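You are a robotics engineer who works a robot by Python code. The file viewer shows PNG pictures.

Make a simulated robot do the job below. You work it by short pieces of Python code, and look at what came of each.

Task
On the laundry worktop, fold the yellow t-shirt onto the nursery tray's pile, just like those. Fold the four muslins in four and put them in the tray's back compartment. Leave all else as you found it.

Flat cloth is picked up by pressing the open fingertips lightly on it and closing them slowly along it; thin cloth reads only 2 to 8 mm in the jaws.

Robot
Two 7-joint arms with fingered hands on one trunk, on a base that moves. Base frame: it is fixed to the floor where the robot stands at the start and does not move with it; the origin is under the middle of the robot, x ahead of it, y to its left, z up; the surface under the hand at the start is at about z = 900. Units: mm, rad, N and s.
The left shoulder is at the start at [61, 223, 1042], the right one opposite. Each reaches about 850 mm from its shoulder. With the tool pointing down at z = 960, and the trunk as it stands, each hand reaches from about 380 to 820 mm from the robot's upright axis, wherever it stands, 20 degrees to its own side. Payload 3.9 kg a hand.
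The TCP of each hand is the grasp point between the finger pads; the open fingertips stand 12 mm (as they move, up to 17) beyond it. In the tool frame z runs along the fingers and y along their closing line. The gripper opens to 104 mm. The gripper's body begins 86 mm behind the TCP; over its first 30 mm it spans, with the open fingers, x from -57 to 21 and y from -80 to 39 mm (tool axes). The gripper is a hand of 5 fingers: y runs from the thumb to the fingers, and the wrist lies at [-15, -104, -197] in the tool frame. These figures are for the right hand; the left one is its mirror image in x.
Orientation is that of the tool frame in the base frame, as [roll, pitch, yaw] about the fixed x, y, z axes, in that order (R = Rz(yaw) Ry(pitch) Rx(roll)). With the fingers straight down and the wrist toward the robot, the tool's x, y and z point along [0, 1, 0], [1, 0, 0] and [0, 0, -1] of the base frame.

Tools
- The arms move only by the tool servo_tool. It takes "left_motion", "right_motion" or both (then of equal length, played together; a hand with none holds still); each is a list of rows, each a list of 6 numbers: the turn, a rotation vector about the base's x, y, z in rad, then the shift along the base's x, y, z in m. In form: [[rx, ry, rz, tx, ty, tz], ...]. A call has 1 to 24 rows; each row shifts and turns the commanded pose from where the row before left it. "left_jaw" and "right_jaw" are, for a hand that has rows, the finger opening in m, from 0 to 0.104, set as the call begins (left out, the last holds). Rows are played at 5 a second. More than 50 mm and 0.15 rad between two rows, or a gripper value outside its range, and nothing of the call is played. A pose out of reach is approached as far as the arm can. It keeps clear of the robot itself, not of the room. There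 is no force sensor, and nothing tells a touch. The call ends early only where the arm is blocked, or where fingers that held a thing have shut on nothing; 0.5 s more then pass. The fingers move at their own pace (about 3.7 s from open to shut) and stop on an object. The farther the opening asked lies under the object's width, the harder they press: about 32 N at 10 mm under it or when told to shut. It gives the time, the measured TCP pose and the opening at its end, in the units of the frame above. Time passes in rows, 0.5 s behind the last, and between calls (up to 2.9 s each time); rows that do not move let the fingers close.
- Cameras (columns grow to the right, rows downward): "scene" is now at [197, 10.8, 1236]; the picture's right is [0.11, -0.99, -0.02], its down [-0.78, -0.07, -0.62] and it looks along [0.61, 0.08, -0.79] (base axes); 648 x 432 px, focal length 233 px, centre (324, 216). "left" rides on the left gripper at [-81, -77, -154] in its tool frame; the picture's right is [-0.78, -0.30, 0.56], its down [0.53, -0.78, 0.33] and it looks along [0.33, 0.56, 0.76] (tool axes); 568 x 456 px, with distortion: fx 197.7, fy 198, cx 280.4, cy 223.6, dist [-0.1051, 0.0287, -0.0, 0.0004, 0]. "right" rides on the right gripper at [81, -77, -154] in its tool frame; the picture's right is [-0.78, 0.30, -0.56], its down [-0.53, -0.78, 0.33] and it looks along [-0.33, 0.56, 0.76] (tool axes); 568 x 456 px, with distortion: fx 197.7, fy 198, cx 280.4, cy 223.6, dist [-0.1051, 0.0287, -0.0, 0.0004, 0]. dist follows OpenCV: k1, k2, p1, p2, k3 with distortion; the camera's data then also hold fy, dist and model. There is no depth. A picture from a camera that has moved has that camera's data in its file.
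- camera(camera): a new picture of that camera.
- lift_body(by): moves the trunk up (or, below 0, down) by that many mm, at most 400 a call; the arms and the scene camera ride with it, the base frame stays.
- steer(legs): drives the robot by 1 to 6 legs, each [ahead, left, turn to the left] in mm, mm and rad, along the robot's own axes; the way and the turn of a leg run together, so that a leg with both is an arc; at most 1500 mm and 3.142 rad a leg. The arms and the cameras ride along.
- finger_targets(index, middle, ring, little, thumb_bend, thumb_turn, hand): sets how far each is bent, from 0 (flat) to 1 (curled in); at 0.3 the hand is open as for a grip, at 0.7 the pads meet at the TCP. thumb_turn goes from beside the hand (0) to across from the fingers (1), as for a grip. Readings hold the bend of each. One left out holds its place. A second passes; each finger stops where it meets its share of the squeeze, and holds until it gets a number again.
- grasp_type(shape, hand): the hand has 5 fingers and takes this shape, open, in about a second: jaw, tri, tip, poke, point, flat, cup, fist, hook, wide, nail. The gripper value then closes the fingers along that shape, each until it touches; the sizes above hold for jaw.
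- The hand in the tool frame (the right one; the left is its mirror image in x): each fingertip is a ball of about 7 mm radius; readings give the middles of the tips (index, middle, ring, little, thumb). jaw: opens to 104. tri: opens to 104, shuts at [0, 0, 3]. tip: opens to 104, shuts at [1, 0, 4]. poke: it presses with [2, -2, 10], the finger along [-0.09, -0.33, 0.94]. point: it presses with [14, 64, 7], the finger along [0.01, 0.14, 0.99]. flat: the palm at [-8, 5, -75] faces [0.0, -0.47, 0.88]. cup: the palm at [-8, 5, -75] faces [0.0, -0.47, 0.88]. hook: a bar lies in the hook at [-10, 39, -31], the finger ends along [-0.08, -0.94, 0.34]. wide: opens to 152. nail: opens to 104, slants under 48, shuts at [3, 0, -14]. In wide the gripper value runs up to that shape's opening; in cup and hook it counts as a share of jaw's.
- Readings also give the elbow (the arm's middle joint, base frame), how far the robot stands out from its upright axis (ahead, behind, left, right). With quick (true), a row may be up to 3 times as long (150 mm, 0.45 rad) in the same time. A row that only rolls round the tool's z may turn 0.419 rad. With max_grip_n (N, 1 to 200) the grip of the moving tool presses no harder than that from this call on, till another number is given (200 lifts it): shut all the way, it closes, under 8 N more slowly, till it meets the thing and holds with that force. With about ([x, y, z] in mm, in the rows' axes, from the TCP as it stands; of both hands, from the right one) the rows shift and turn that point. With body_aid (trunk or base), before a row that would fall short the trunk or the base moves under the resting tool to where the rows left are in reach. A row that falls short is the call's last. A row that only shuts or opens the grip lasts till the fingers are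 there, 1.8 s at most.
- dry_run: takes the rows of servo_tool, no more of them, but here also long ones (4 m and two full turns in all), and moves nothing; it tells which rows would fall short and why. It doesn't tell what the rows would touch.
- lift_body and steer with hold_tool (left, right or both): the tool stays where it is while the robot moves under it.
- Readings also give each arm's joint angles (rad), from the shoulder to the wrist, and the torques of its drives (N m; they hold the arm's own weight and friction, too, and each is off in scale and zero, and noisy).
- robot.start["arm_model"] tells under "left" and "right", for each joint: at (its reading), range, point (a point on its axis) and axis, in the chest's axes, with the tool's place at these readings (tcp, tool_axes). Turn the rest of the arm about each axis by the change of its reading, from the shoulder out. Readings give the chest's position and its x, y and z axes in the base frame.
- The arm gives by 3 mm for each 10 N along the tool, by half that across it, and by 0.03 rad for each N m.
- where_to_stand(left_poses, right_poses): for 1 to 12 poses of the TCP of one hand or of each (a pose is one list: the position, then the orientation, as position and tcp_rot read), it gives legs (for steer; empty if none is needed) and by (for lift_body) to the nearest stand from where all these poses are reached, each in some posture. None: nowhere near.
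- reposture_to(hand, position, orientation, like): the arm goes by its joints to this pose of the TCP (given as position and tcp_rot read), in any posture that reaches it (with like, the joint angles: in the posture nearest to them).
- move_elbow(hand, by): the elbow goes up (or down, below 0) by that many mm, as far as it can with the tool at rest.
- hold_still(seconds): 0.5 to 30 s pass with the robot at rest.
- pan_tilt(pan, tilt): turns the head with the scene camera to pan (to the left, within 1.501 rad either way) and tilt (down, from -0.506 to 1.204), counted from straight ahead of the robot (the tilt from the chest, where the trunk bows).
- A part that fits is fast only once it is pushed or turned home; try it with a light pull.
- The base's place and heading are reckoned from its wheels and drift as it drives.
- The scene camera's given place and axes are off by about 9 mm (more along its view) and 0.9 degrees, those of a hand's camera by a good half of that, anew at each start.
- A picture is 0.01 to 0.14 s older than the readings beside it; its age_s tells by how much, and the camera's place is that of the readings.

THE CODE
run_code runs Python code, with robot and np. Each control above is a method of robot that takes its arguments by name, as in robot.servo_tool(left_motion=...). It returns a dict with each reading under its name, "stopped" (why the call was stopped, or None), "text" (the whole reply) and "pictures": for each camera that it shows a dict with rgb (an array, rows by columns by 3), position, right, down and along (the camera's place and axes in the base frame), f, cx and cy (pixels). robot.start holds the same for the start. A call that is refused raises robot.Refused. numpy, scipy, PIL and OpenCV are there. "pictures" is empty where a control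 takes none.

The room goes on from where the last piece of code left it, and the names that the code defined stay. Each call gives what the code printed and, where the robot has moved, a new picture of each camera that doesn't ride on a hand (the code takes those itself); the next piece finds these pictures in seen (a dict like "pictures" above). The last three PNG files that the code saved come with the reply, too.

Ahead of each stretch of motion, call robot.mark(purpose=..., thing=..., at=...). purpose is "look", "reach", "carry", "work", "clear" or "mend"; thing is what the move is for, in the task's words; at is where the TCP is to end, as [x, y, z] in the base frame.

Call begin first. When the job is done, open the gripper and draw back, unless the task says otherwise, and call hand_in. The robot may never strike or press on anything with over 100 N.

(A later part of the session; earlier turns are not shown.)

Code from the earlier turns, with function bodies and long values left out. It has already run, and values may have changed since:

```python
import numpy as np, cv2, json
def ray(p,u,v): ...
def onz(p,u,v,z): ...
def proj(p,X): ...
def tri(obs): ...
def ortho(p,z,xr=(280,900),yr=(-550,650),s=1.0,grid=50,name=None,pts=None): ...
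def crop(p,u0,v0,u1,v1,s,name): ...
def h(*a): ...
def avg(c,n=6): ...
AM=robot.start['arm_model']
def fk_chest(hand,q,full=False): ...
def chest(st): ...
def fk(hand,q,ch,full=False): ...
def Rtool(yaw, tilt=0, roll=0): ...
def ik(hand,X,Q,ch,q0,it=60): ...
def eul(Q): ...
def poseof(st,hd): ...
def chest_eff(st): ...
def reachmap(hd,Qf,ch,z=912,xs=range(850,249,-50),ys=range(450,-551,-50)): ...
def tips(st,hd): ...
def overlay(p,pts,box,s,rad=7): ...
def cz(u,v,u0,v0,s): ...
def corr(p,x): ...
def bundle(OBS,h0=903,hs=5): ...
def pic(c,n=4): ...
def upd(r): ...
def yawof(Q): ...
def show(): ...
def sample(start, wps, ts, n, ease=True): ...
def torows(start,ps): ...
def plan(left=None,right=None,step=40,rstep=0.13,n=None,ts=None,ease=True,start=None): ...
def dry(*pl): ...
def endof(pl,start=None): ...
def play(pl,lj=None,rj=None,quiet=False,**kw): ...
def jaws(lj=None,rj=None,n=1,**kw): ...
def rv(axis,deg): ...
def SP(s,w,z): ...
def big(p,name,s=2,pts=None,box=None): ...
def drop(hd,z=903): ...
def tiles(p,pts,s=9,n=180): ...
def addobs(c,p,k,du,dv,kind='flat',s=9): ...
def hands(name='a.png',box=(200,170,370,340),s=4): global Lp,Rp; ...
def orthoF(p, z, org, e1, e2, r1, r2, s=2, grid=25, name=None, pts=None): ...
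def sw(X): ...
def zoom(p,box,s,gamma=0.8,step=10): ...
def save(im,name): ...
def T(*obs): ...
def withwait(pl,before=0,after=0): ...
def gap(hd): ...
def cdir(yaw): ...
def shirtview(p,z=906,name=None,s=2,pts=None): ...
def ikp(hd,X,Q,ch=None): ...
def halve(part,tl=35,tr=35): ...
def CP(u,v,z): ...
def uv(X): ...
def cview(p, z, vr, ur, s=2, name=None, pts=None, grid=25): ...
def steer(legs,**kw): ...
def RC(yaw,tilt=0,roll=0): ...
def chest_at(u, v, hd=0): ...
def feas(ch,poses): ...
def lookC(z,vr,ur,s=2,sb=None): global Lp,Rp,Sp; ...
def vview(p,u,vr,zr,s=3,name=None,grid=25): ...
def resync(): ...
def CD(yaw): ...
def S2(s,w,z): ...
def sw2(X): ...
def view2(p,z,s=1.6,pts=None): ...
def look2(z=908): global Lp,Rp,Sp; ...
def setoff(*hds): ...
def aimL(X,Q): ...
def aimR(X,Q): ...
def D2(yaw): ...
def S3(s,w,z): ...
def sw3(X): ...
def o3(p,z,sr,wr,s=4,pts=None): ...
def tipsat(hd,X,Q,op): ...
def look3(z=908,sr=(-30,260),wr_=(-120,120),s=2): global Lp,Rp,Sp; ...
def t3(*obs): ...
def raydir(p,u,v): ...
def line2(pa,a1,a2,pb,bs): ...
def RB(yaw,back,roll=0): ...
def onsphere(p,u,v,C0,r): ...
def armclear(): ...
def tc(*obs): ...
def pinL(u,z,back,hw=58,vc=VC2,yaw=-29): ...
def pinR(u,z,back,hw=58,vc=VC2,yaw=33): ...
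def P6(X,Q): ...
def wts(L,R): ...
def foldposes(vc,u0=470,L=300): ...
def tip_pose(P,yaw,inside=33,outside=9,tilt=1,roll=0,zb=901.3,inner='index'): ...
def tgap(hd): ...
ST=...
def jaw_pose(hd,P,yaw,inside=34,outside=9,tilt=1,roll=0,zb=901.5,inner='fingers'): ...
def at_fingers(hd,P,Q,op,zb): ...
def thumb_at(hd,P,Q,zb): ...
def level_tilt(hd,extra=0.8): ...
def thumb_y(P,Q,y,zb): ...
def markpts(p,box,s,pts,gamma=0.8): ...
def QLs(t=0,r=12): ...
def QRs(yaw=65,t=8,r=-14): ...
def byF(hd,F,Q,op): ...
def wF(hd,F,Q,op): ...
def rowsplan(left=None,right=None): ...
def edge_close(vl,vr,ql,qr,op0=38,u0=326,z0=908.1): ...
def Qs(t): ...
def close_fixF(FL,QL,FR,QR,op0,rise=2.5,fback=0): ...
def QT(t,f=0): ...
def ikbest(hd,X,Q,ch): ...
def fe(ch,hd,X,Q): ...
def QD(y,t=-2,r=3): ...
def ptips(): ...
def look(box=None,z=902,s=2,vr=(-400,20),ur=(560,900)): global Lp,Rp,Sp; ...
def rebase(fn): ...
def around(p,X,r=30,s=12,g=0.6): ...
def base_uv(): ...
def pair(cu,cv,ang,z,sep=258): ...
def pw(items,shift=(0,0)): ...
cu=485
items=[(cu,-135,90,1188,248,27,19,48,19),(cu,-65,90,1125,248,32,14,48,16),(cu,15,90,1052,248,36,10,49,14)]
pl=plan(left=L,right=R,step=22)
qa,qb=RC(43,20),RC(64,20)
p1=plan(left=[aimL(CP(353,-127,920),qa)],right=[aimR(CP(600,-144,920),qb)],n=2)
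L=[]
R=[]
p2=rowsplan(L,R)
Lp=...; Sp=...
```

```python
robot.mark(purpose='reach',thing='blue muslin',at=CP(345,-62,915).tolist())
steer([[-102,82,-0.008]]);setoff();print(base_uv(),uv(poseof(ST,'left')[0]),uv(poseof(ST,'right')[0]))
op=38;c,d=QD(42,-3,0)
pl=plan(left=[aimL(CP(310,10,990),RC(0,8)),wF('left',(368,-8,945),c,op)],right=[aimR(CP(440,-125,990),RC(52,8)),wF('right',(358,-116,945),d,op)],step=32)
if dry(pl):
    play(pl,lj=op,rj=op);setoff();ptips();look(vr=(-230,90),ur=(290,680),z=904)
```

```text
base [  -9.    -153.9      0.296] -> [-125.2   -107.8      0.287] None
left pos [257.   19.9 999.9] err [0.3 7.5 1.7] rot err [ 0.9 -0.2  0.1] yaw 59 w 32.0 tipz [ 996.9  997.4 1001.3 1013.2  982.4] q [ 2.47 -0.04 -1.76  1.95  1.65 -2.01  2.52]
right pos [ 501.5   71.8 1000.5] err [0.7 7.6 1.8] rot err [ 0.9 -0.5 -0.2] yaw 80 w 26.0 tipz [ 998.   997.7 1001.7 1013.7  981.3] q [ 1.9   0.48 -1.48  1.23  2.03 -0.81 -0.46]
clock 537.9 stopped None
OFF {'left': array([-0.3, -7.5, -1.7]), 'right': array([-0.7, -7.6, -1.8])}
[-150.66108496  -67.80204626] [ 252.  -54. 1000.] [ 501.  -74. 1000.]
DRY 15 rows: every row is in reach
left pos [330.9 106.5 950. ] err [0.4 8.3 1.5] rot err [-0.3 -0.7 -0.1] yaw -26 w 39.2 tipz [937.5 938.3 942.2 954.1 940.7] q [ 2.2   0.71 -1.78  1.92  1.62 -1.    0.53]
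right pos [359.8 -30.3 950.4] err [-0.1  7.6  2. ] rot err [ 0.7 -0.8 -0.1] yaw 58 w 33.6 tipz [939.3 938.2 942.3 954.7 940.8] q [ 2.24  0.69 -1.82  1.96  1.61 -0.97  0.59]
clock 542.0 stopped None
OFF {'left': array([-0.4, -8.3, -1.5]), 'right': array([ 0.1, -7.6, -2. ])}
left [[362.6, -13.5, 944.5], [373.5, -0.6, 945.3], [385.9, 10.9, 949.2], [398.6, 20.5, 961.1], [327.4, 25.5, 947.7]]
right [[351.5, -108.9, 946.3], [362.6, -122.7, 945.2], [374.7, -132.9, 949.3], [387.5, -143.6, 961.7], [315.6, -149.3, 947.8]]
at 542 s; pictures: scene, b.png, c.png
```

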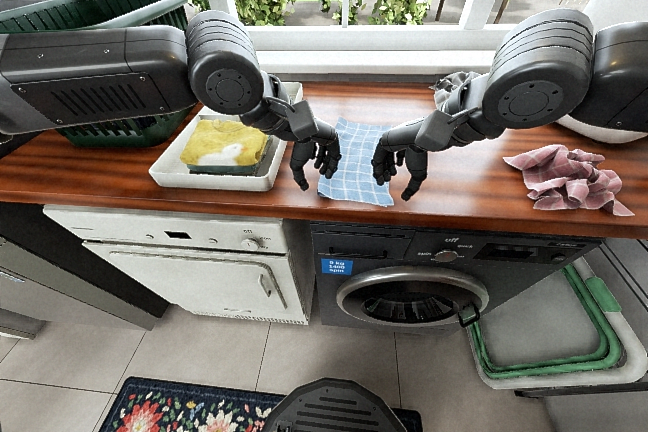

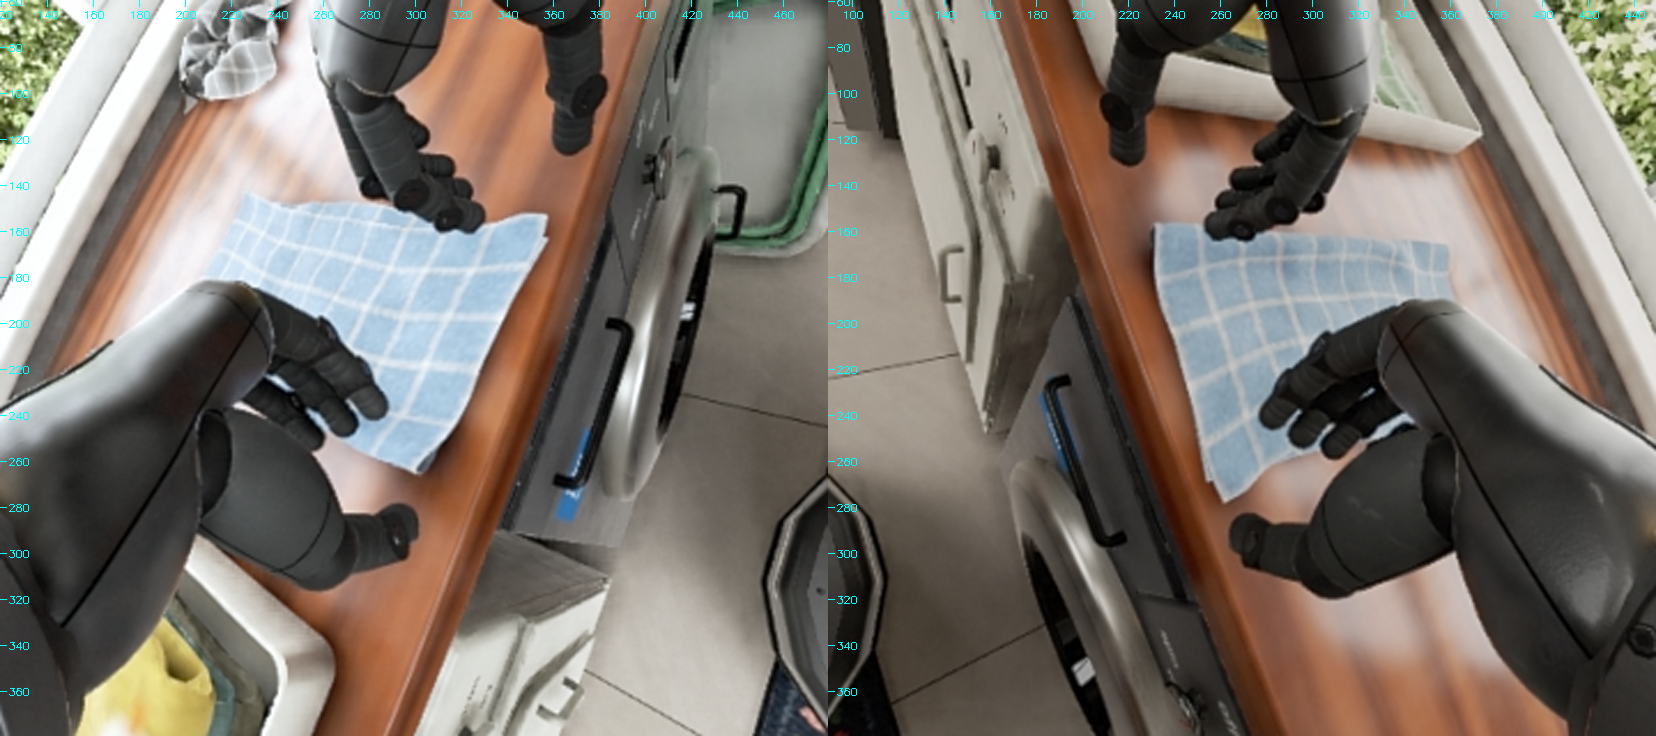

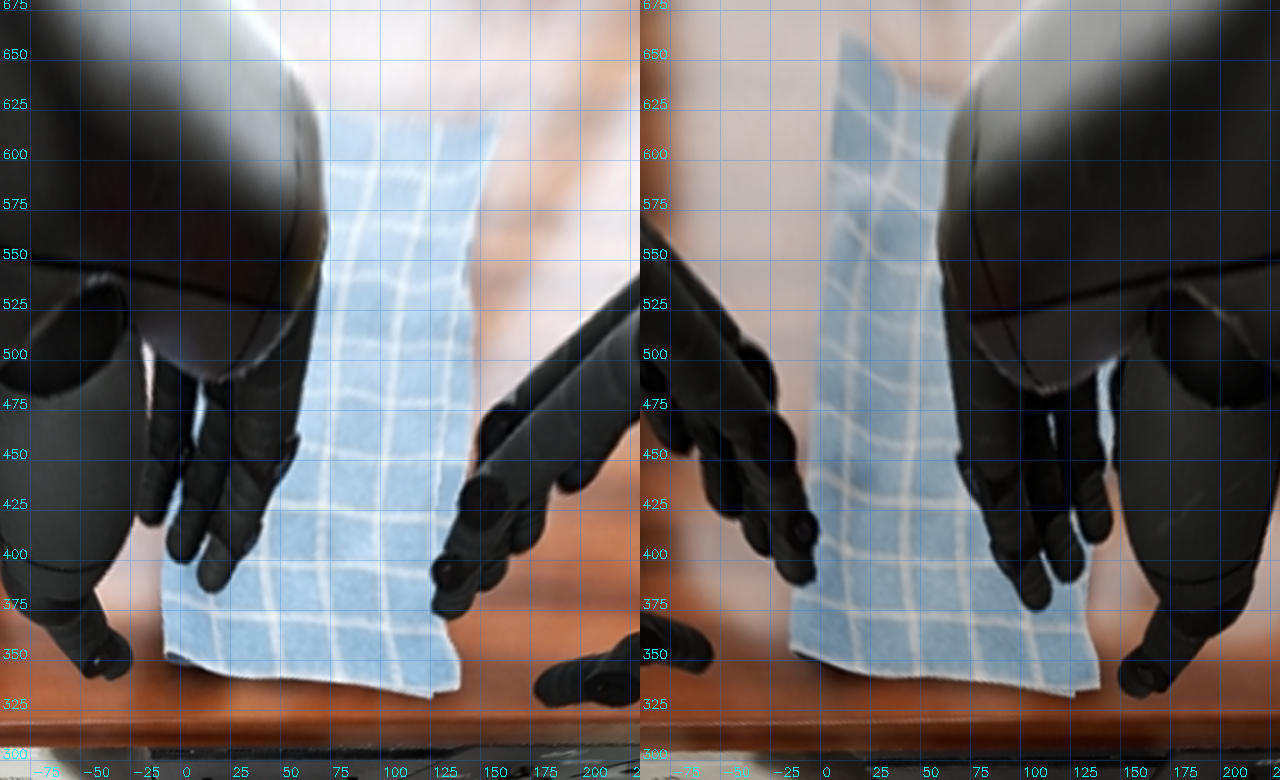

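```python
c,d=QD(42,-3,0)
p1=plan(left=[wF('left',(369,-11,920),c,op),wF('left',(369,-11,907.6),c,op)],right=[wF('right',(360,-112,920),d,op),wF('right',(360,-112,907.6),d,op)],n=4,ts=[0.55,1])
p2=plan(left=[wF('left',(326,-13,907.6),c,op)],right=[wF('right',(326,-115,907.6),d,op)],step=12,start=endof(p1))
if dry(p1,p2):
    play(withwait(p1,after=1),quiet=True);ptips()
    robot.mark(purpose='work',thing='blue muslin',at=CP(310,-64,913).tolist())
    play(p2);ptips();look(vr=(-230,90),ur=(270,660),z=904)
```

```text
DRY 9 rows: every row is in reach
left [[363.2, -16.9, 908.3], [374.1, -4.0, 909.1], [386.4, 7.6, 912.9], [399.1, 17.2, 924.8], [327.9, 22.1, 911.4]]
right [[354.7, -104.8, 909.8], [365.8, -118.6, 908.8], [377.8, -128.8, 912.9], [390.7, -139.6, 925.3], [318.8, -145.3, 911.3]]
left pos [292.3  89.  913.8] err [0.8 8.3 2.6] rot err [-0.2 -0.8  0.1] yaw -25 w 39.2 tipz [901.3 902.2 906.1 918.  904.5] q [ 2.19  0.74 -1.84  2.11  1.47 -0.96  0.73]
right pos [330.4 -37.9 913.8] err [0.6 8.  3.1] rot err [ 1.  -0.9 -0.1] yaw 58 w 36.0 tipz [902.8 901.7 905.8 918.2 904.1] q [ 2.22  0.72 -1.87  2.11  1.47 -0.92  0.74]
clock 545.2 stopped None
left [[320.7, -19.2, 908.3], [331.5, -6.4, 909.2], [343.9, 5.2, 913.1], [356.6, 14.8, 925.0], [285.3, 19.7, 911.5]]
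right [[321.1, -107.8, 909.8], [332.3, -121.6, 908.7], [344.3, -131.8, 912.8], [357.1, -142.6, 925.2], [285.3, -148.2, 911.1]]
at 545 s; pictures: scene, b.png, c.png
```

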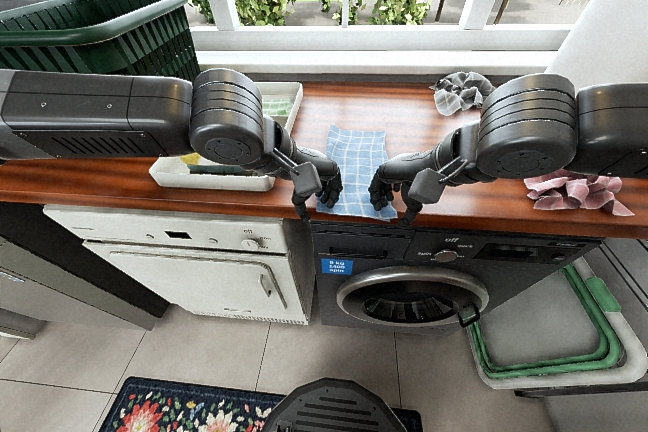

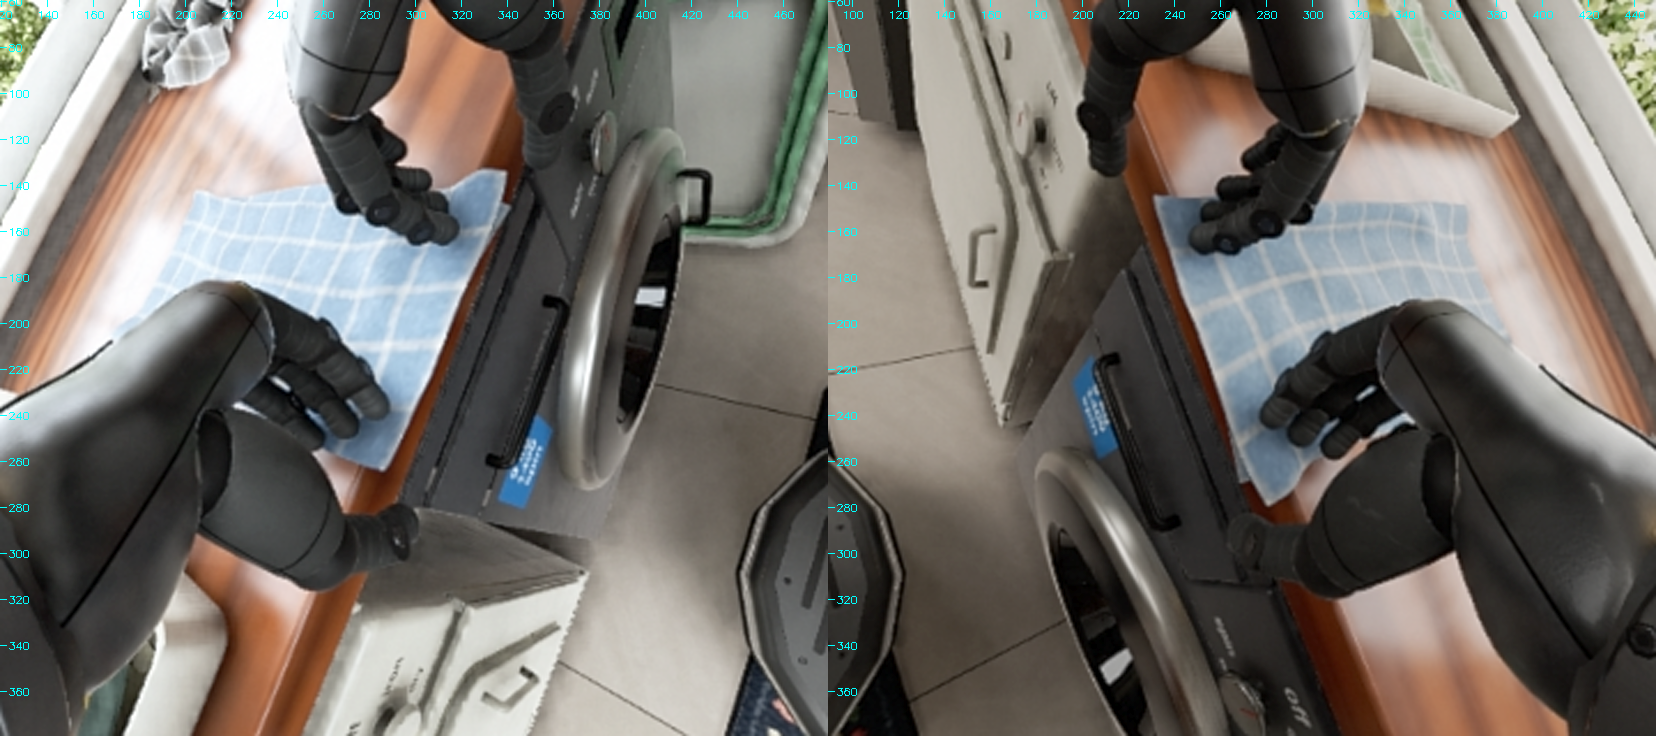

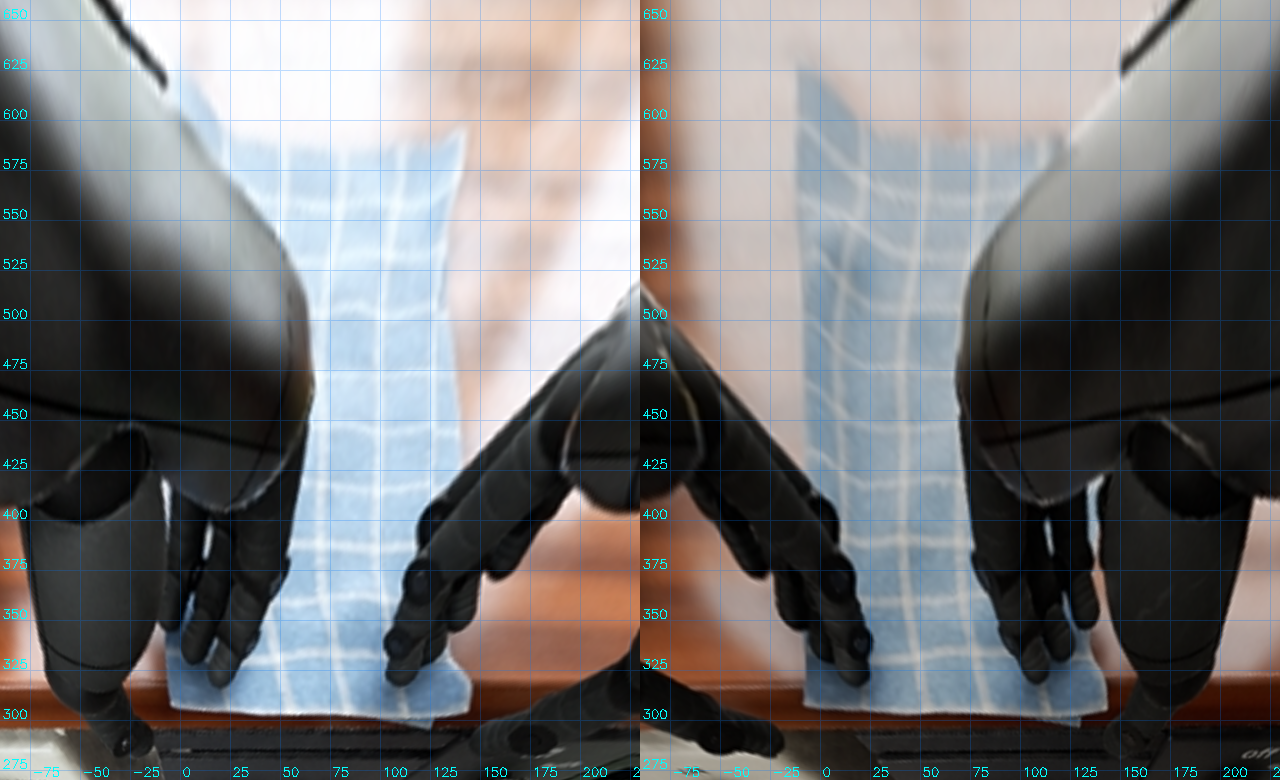

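```python
QL,QR=QD(42,22,0)
c1,d1=QD(42,10,0)
p1=plan(left=[wF('left',(324,-13,907.8),c1,op),wF('left',(323.5,-13,908),QL,op)],right=[wF('right',(324,-115,907.8),d1,op),wF('right',(323.5,-115,908),QR,op)],rstep=0.11)
if dry(p1):
    robot.mark(purpose='reach',thing='blue muslin',at=CP(315,-64,915).tolist())
    play(p1);ptips();hands('a.png')
    p2=withwait(edge_close(-13,-115,QL,QR,op0=38,u0=323.5,z0=908),after=3)
    if dry(p2):
        play(p2,lj=0,rj=0,max_grip_n=14);print(gap('left'),gap('right'));ptips();hands('b.png')
```

```text
DRY 5 rows: every row is in reach
left pos [289.6  87.9 902.6] err [0.3 8.  2.4] rot err [-0.2 -0.8  0.2] yaw -25 w 39.6 tipz [902.9 902.3 906.1 918.2 882.3] q [ 1.98  0.98 -1.82  2.38  0.71 -0.73  1.13]
right pos [327.4 -38.8 902.6] err [-0.1  7.6  2.9] rot err [ 0.6 -0.9 -0.3] yaw 58 w 35.6 tipz [902.9 902.6 906.2 918.6 881.7] q [ 2.01  0.96 -1.85  2.38  0.68 -0.73  1.17]
clock 547.0 stopped None
left [[316.6, -19.9, 909.9], [329.4, -7.8, 909.3], [339.4, 6.5, 913.1], [348.1, 19.6, 925.2], [285.0, 17.0, 889.3]]
right [[317.5, -108.3, 909.9], [329.4, -120.7, 909.6], [339.6, -133.3, 913.2], [348.3, -147.6, 925.6], [284.9, -145.8, 888.7]]
DRY 10 rows: every row is in reach
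left pos [302.4  80.5 916.3] err [0.1 9.1 2.4] rot err [-0.2 -0.7  0.2] yaw -25 w 0.0 tipz [907.2 905.9 908.8 921.9 901.1] q [ 2.01  0.93 -1.8   2.34  0.77 -0.74  1.12]
right pos [333.2 -24.9 915.7] err [-0.6  7.3  2.3] rot err [ 0.6 -0.8 -0.3] yaw 58 w 0.0 tipz [906.1 906.  908.7 920.9 904.9] q [ 2.04  0.91 -1.83  2.34  0.74 -0.74  1.16]
clock 549.4 stopped None
[13.2 12.8] [7.8 5.7]
left [[313.6, -15.0, 914.2], [324.2, -3.3, 912.9], [331.6, 11.9, 915.8], [339.3, 25.4, 928.9], [308.4, -3.2, 908.1]]
right [[312.1, -111.6, 913.1], [322.8, -126.9, 913.0], [330.6, -138.7, 915.7], [339.1, -152.5, 927.9], [310.7, -122.0, 911.9]]
at 550 s; pictures: scene, a.png, b.png
```

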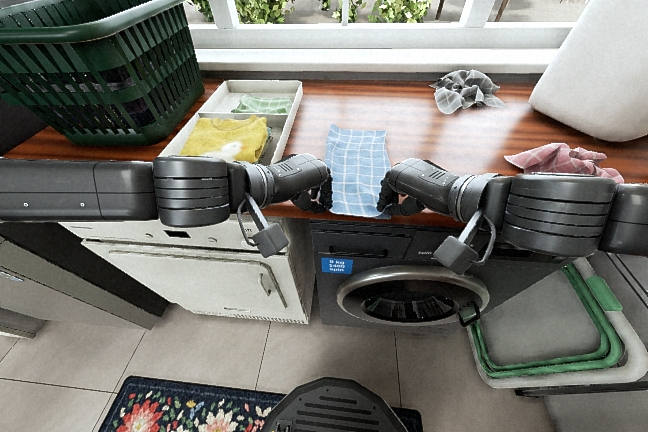

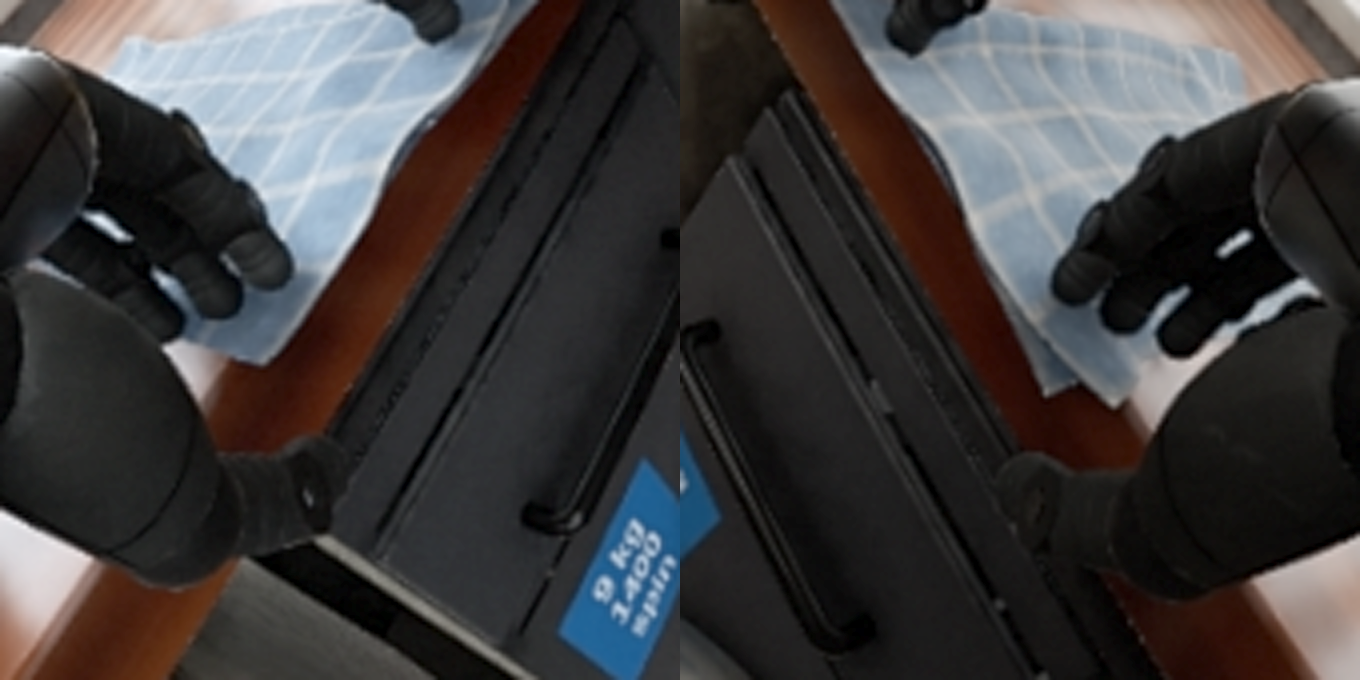

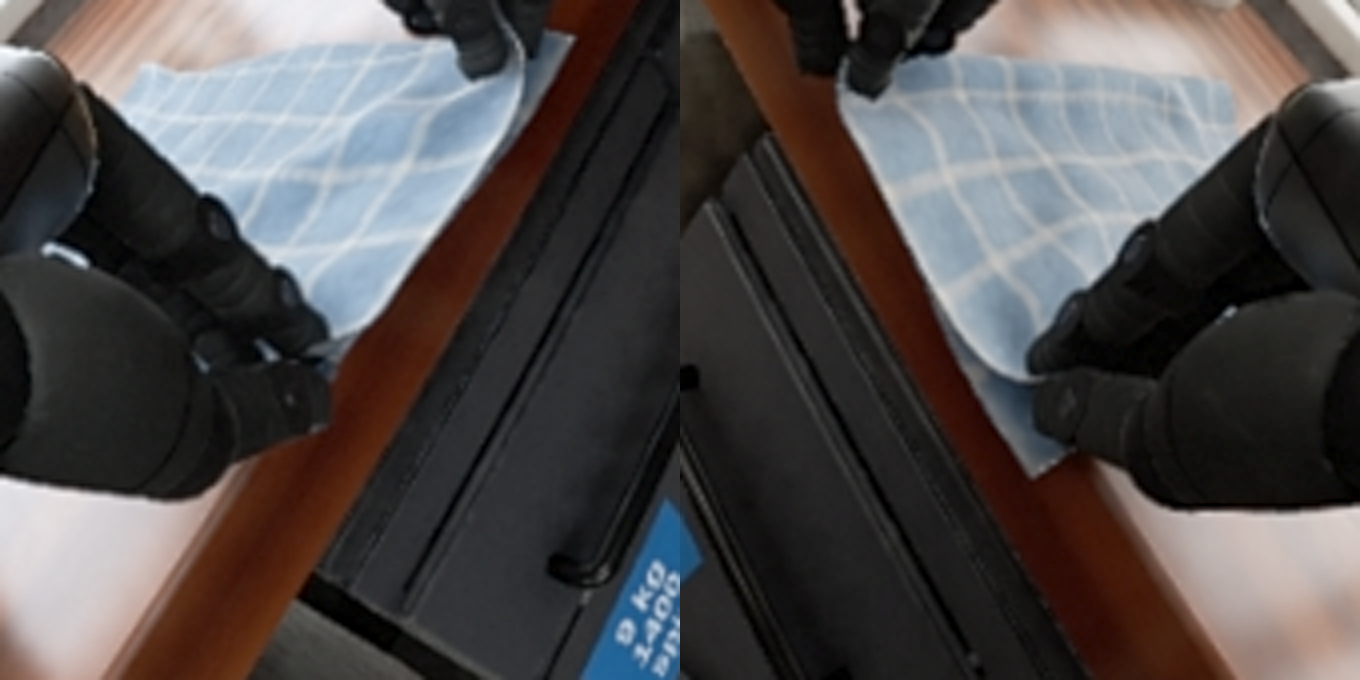

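```python
Sp=pic('scene',8);Lp=pic('left',8);Rp=pic('right',8)
save(np.hstack([zoom(Lp,(310,150,390,230),10,gamma=0.6),zoom(Rp,(235,225,315,305),10,gamma=0.6)]),'a.png')
save(zoom(Sp,(310,180,420,235),14,gamma=0.6,step=5),'b.png')
```

```text
at 550 s; pictures: a.png, b.png
```

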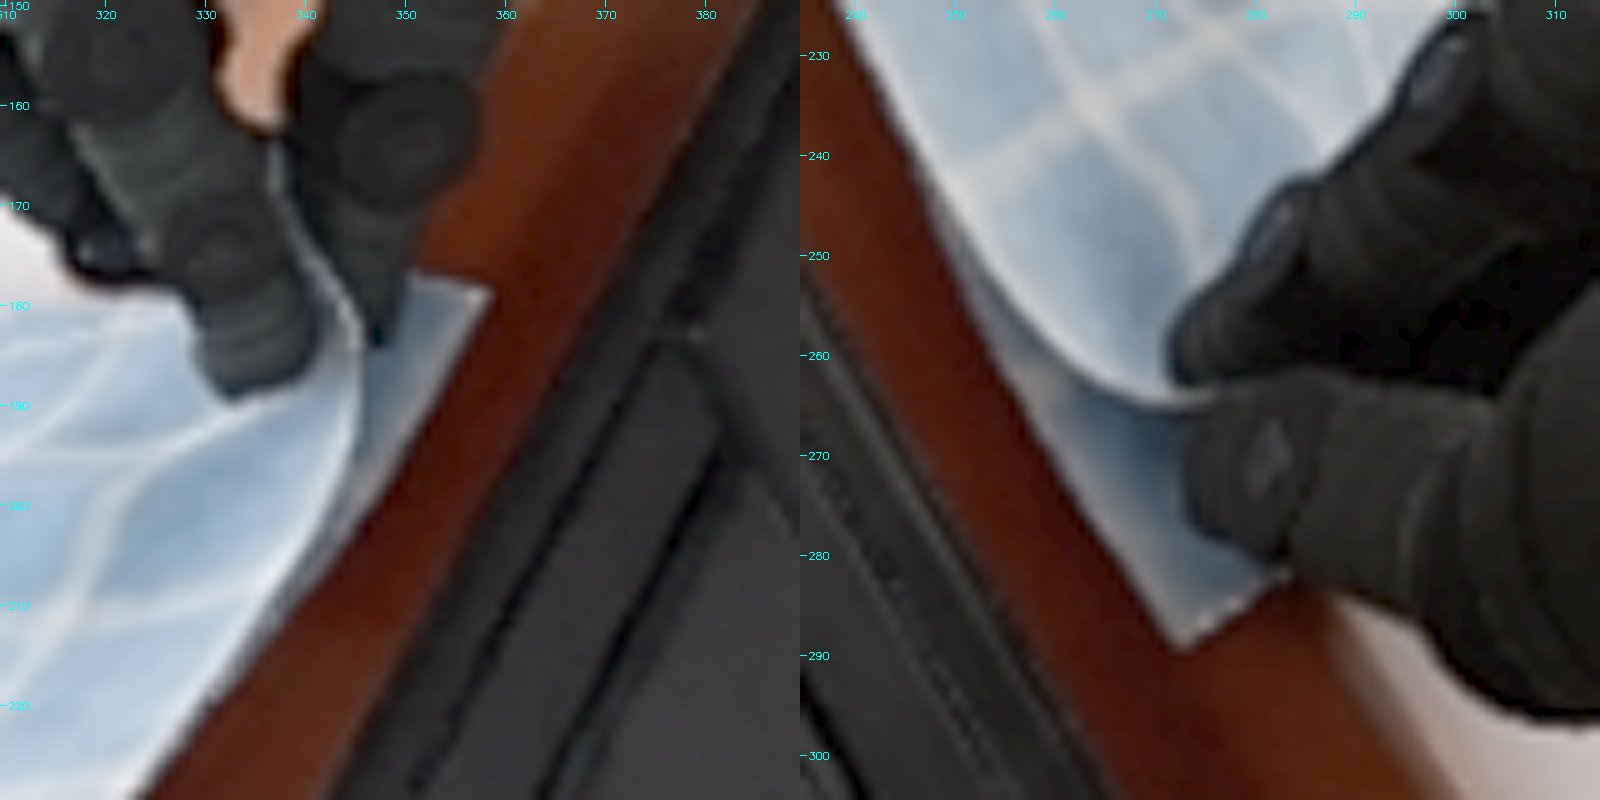

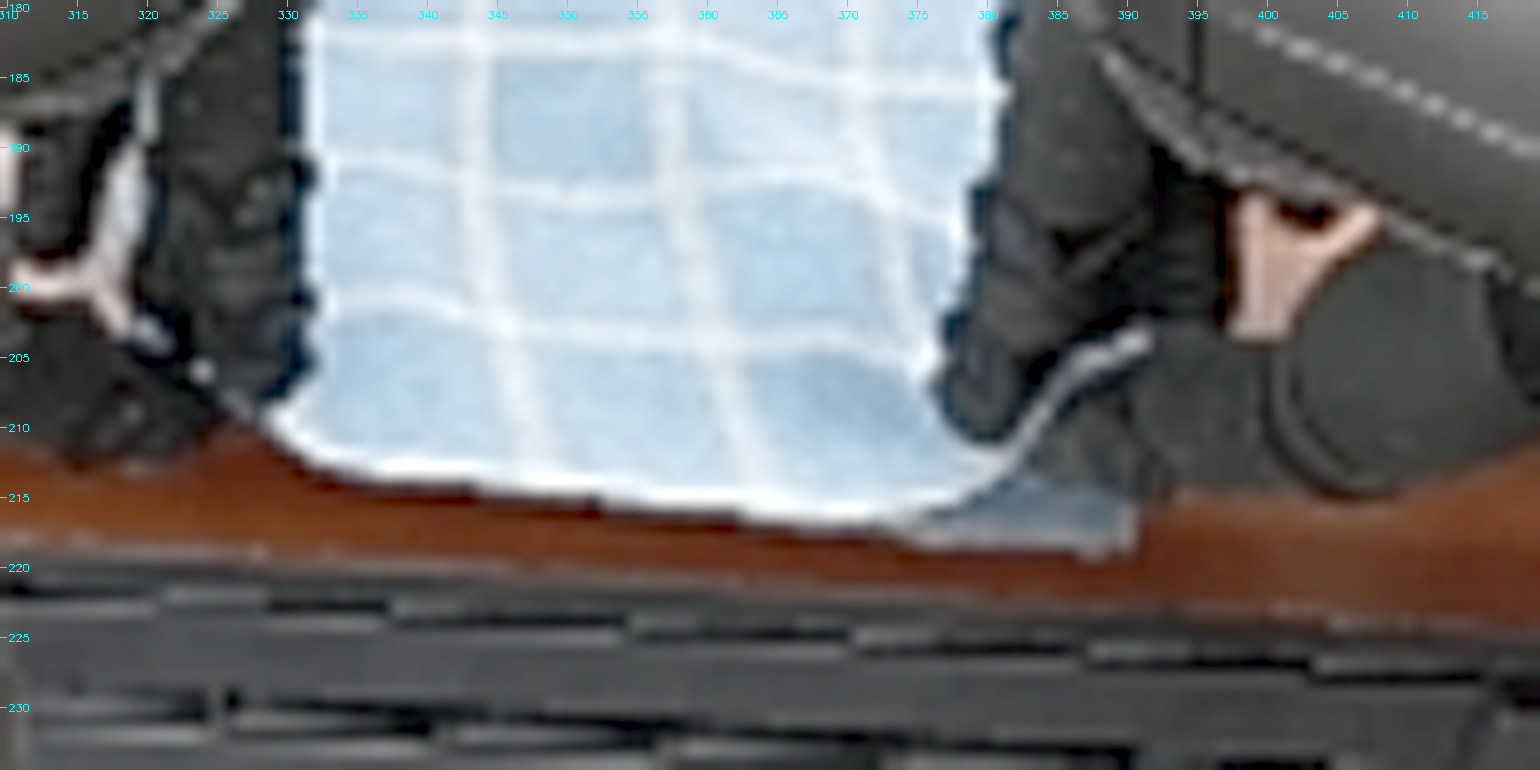

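```python
print(tc((Lp,358.8,178.7),(Rp,272.7,289.8)),tc((Lp,358.8,178.7),(Rp,272.7,289.8),(Sp,390.5,219)))
print(uv(onz(Rp,288,286,900)),uv(onz(Sp,400,212,900)))
ch=chest_eff(ST)
for yaw in (20,30,42):
  for t in (22,28,34,40):
    Q=RC(yaw,t,0);X=byF('right',(323,-108,908),Q,38)
    print(yaw,t,fe(ch,'right',X,Q),end=' | ')
  print()
print(AM['right']['range'])
```

```text
([301.0, -133.0, 899.0], array([0.4, 0.4])) ([301.0, -132.0, 899.0], array([0.3, 0.8, 0.7]))
[ 323. -137.  900.] [ 318. -150.  900.]
20 22 2.5 | 20 28  x  | 20 34  x  | 20 40  x  | 
30 22 2.4 | 30 28 2.5 | 30 34  x  | 30 40  x  | 
42 22 2.4 | 42 28 2.4 | 42 34 2.4 | 42 40 2.4 | 
[[-1.15192, 2.96706], [-0.40143, 2.56563], [-2.56563, 2.56563], [0.03491, 2.51327], [-2.86234, 2.86234], [-2.00713, 2.00713], [-3.00197, 3.00197]]
at 550 s; pictures: none, as the robot has not moved
```

```python
robot.mark(purpose='mend',thing='blue muslin',at=CP(315,-120,915).tolist())
R=[]
for k in range(1,9):
    o=min(44,5.6*k);t=22+10*max(0,(k-3)/5);z=914.5-6*min(1,k/5);R.append(wF('right',(320.5+2.5*k/8,-114,z),RC(42,t),o))
p1=withwait(rowsplan(None,R),after=1)
if dry(p1):
    play(p1,rj=44);ptips();hands('a.png')
```

```text
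DRY 9 rows: every row is in reach
left pos [302.6  80.5 916.2] err [0.3 9.1 2.3] rot err [-0.2 -0.7  0.2] yaw -25 w 0.0 tipz [906.7 905.8 908.7 921.8 901.8] q [ 2.01  0.93 -1.8   2.34  0.77 -0.74  1.12]
right pos [325.6 -39.  896.4] err [-0.6  7.5  2.1] rot err [ 0.8 -0.8 -0.4] yaw 58 w 43.2 tipz [902.1 902.6 905.8 917.  870.3] q [ 1.78  1.04 -1.76  2.44  0.28 -0.69  1.32]
clock 551.6 stopped None
left [[310.8, -16.7, 913.7], [324.4, -3.4, 912.8], [331.8, 11.8, 915.7], [339.5, 25.4, 928.8], [305.9, -5.4, 908.8]]
right [[316.9, -107.6, 909.1], [327.5, -120.0, 909.6], [338.1, -133.9, 912.8], [344.1, -148.9, 924.0], [283.9, -145.8, 877.3]]
at 552 s; pictures: scene, a.png
```

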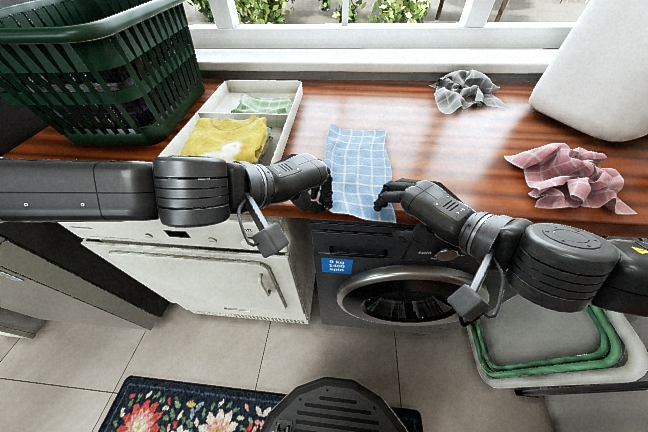

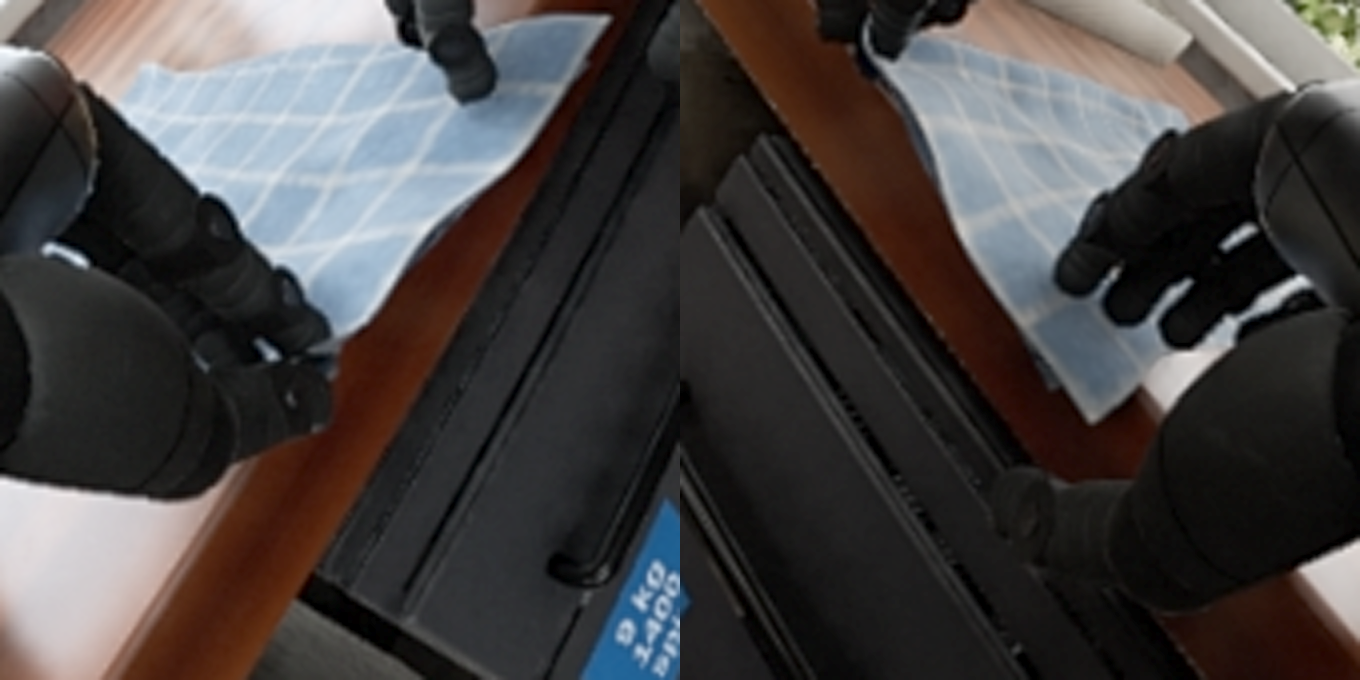

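```python
QR=RC(42,32)
R=[wF('right',(323,-113,908.3),QR,o) for o in (40,34.4,28.8,23.2,17.6,15)]
p1=withwait(rowsplan(None,R),after=1)
play(p1,rj=15);ptips()
Lp=pic('left',6);Rp=pic('right',6)
save(np.hstack([zoom(Lp,(310,150,390,230),10,gamma=0.6),zoom(Rp,(235,225,315,305),10,gamma=0.6)]),'a.png')
```

```text
left pos [302.4  80.2 916.1] err [0.1 8.8 2.2] rot err [-0.2 -0.7  0.2] yaw -25 w 0.0 tipz [906.6 905.7 908.6 921.7 901.7] q [ 2.01  0.93 -1.8   2.34  0.77 -0.74  1.12]
right pos [331.6 -28.  904.5] err [-0.7  7.1  2.7] rot err [ 0.8 -0.9 -0.3] yaw 58 w 10.8 tipz [901.3 902.3 902.1 914.1 893.5] q [ 1.8   1.   -1.75  2.41  0.32 -0.7   1.32]
clock 553.8 stopped None
left [[310.5, -16.9, 913.6], [324.1, -3.6, 912.7], [331.5, 11.6, 915.6], [339.2, 25.1, 928.7], [305.6, -5.7, 908.7]]
right [[313.7, -110.1, 908.3], [326.2, -121.3, 909.3], [333.5, -137.0, 909.1], [341.0, -152.2, 921.1], [304.8, -123.6, 900.5]]
at 554 s; pictures: scene, a.png
```

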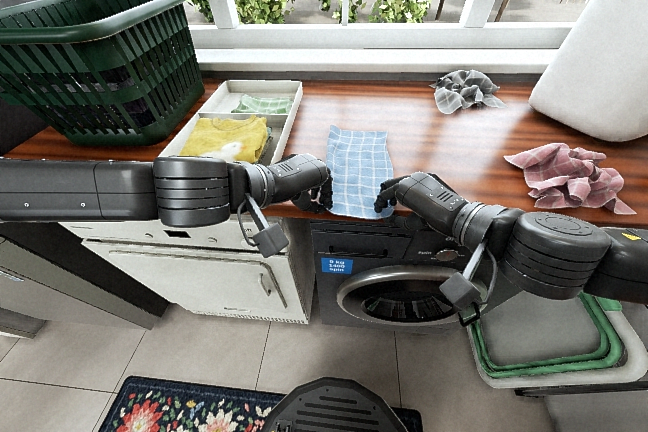

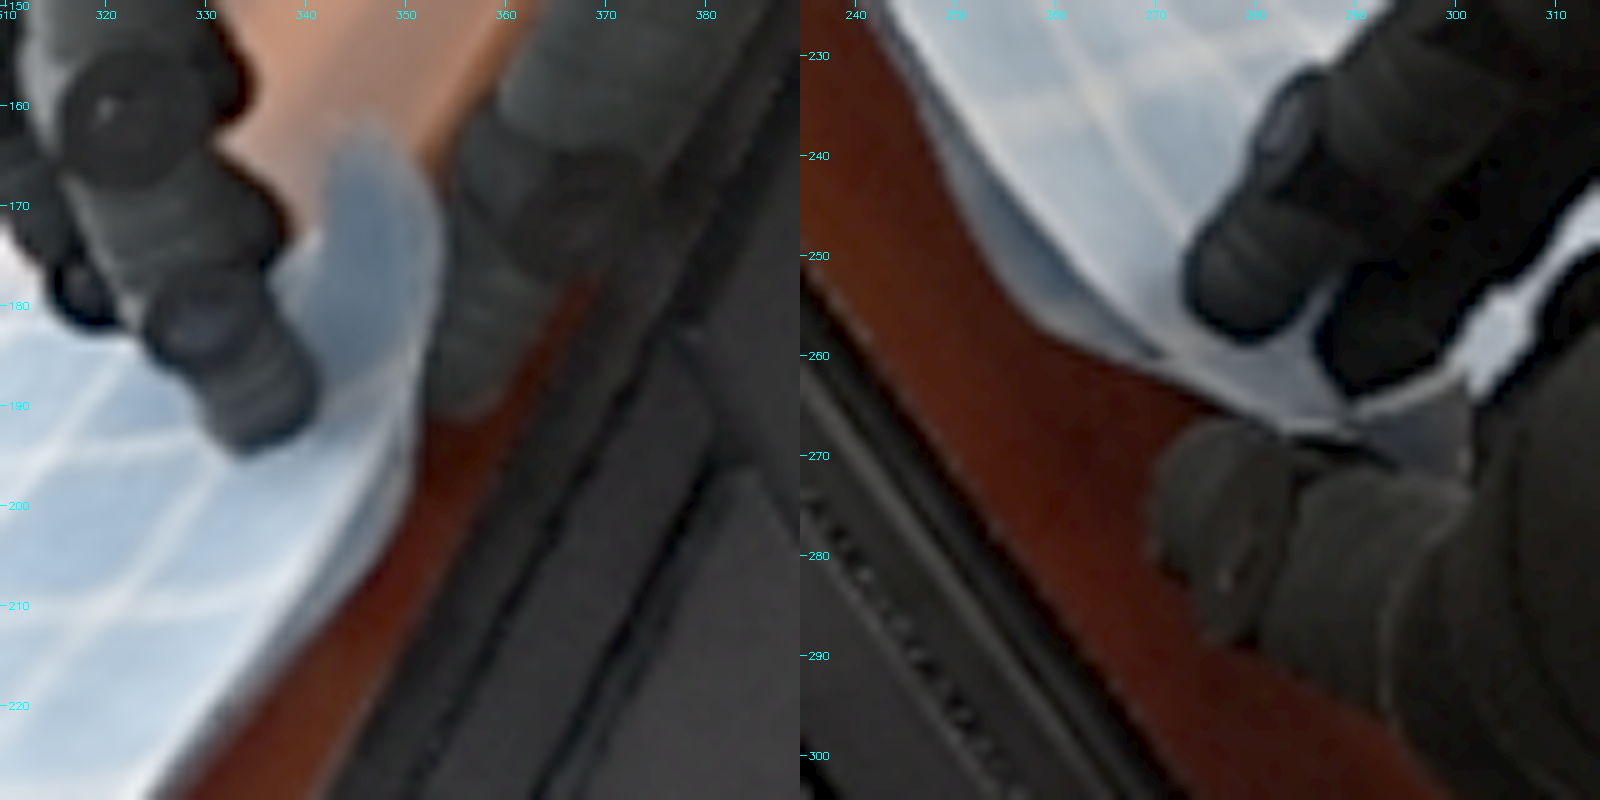

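```python
R=[wF('right',(u,-113,z),QR,o) for u,z,o in ((322.5,909,11),(322,911,6),(321.5,913.5,3))]
play(withwait(rowsplan(None,R),after=2),rj=0,max_grip_n=14);ptips();print(gap('left'),gap('right'))
Lp=pic('left',6);Rp=pic('right',6)
save(np.hstack([zoom(Lp,(310,150,390,230),10,gamma=0.6),zoom(Rp,(235,225,315,305),10,gamma=0.6)]),'a.png')
Sp=pic('scene');save(np.hstack([cview(p,904,(-230,90),(270,660),s=1.7) for p in (Sp,Lp,Rp)]),'c.png')
print(uv(poseof(ST,'left')[0]),uv(poseof(ST,'right')[0]))
```

```text
left pos [302.5  80.3 916.1] err [0.2 8.9 2.2] rot err [-0.2 -0.7  0.2] yaw -25 w 0.0 tipz [906.6 905.7 908.6 921.7 901.7] q [ 2.01  0.93 -1.79  2.34  0.77 -0.74  1.12]
right pos [333.3 -23.8 912.6] err [-0.2  7.3  2.4] rot err [ 0.8 -0.9 -0.3] yaw 58 w 4.8 tipz [906.2 908.4 908.1 919.9 902.3] q [ 1.83  0.99 -1.74  2.4   0.36 -0.71  1.31]
clock 555.7 stopped None
left [[310.6, -16.9, 913.6], [324.2, -3.5, 912.7], [331.7, 11.7, 915.6], [339.3, 25.2, 928.7], [305.7, -5.6, 908.7]]
right [[314.9, -106.0, 913.2], [326.8, -120.1, 915.4], [332.6, -134.8, 915.1], [340.7, -149.7, 926.9], [310.2, -118.9, 909.3]]
[12.2 13. ] [12.2 13. ]
[313.  -9. 916.] [ 313. -117.  913.]
at 556 s; pictures: scene, a.png, c.png
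```

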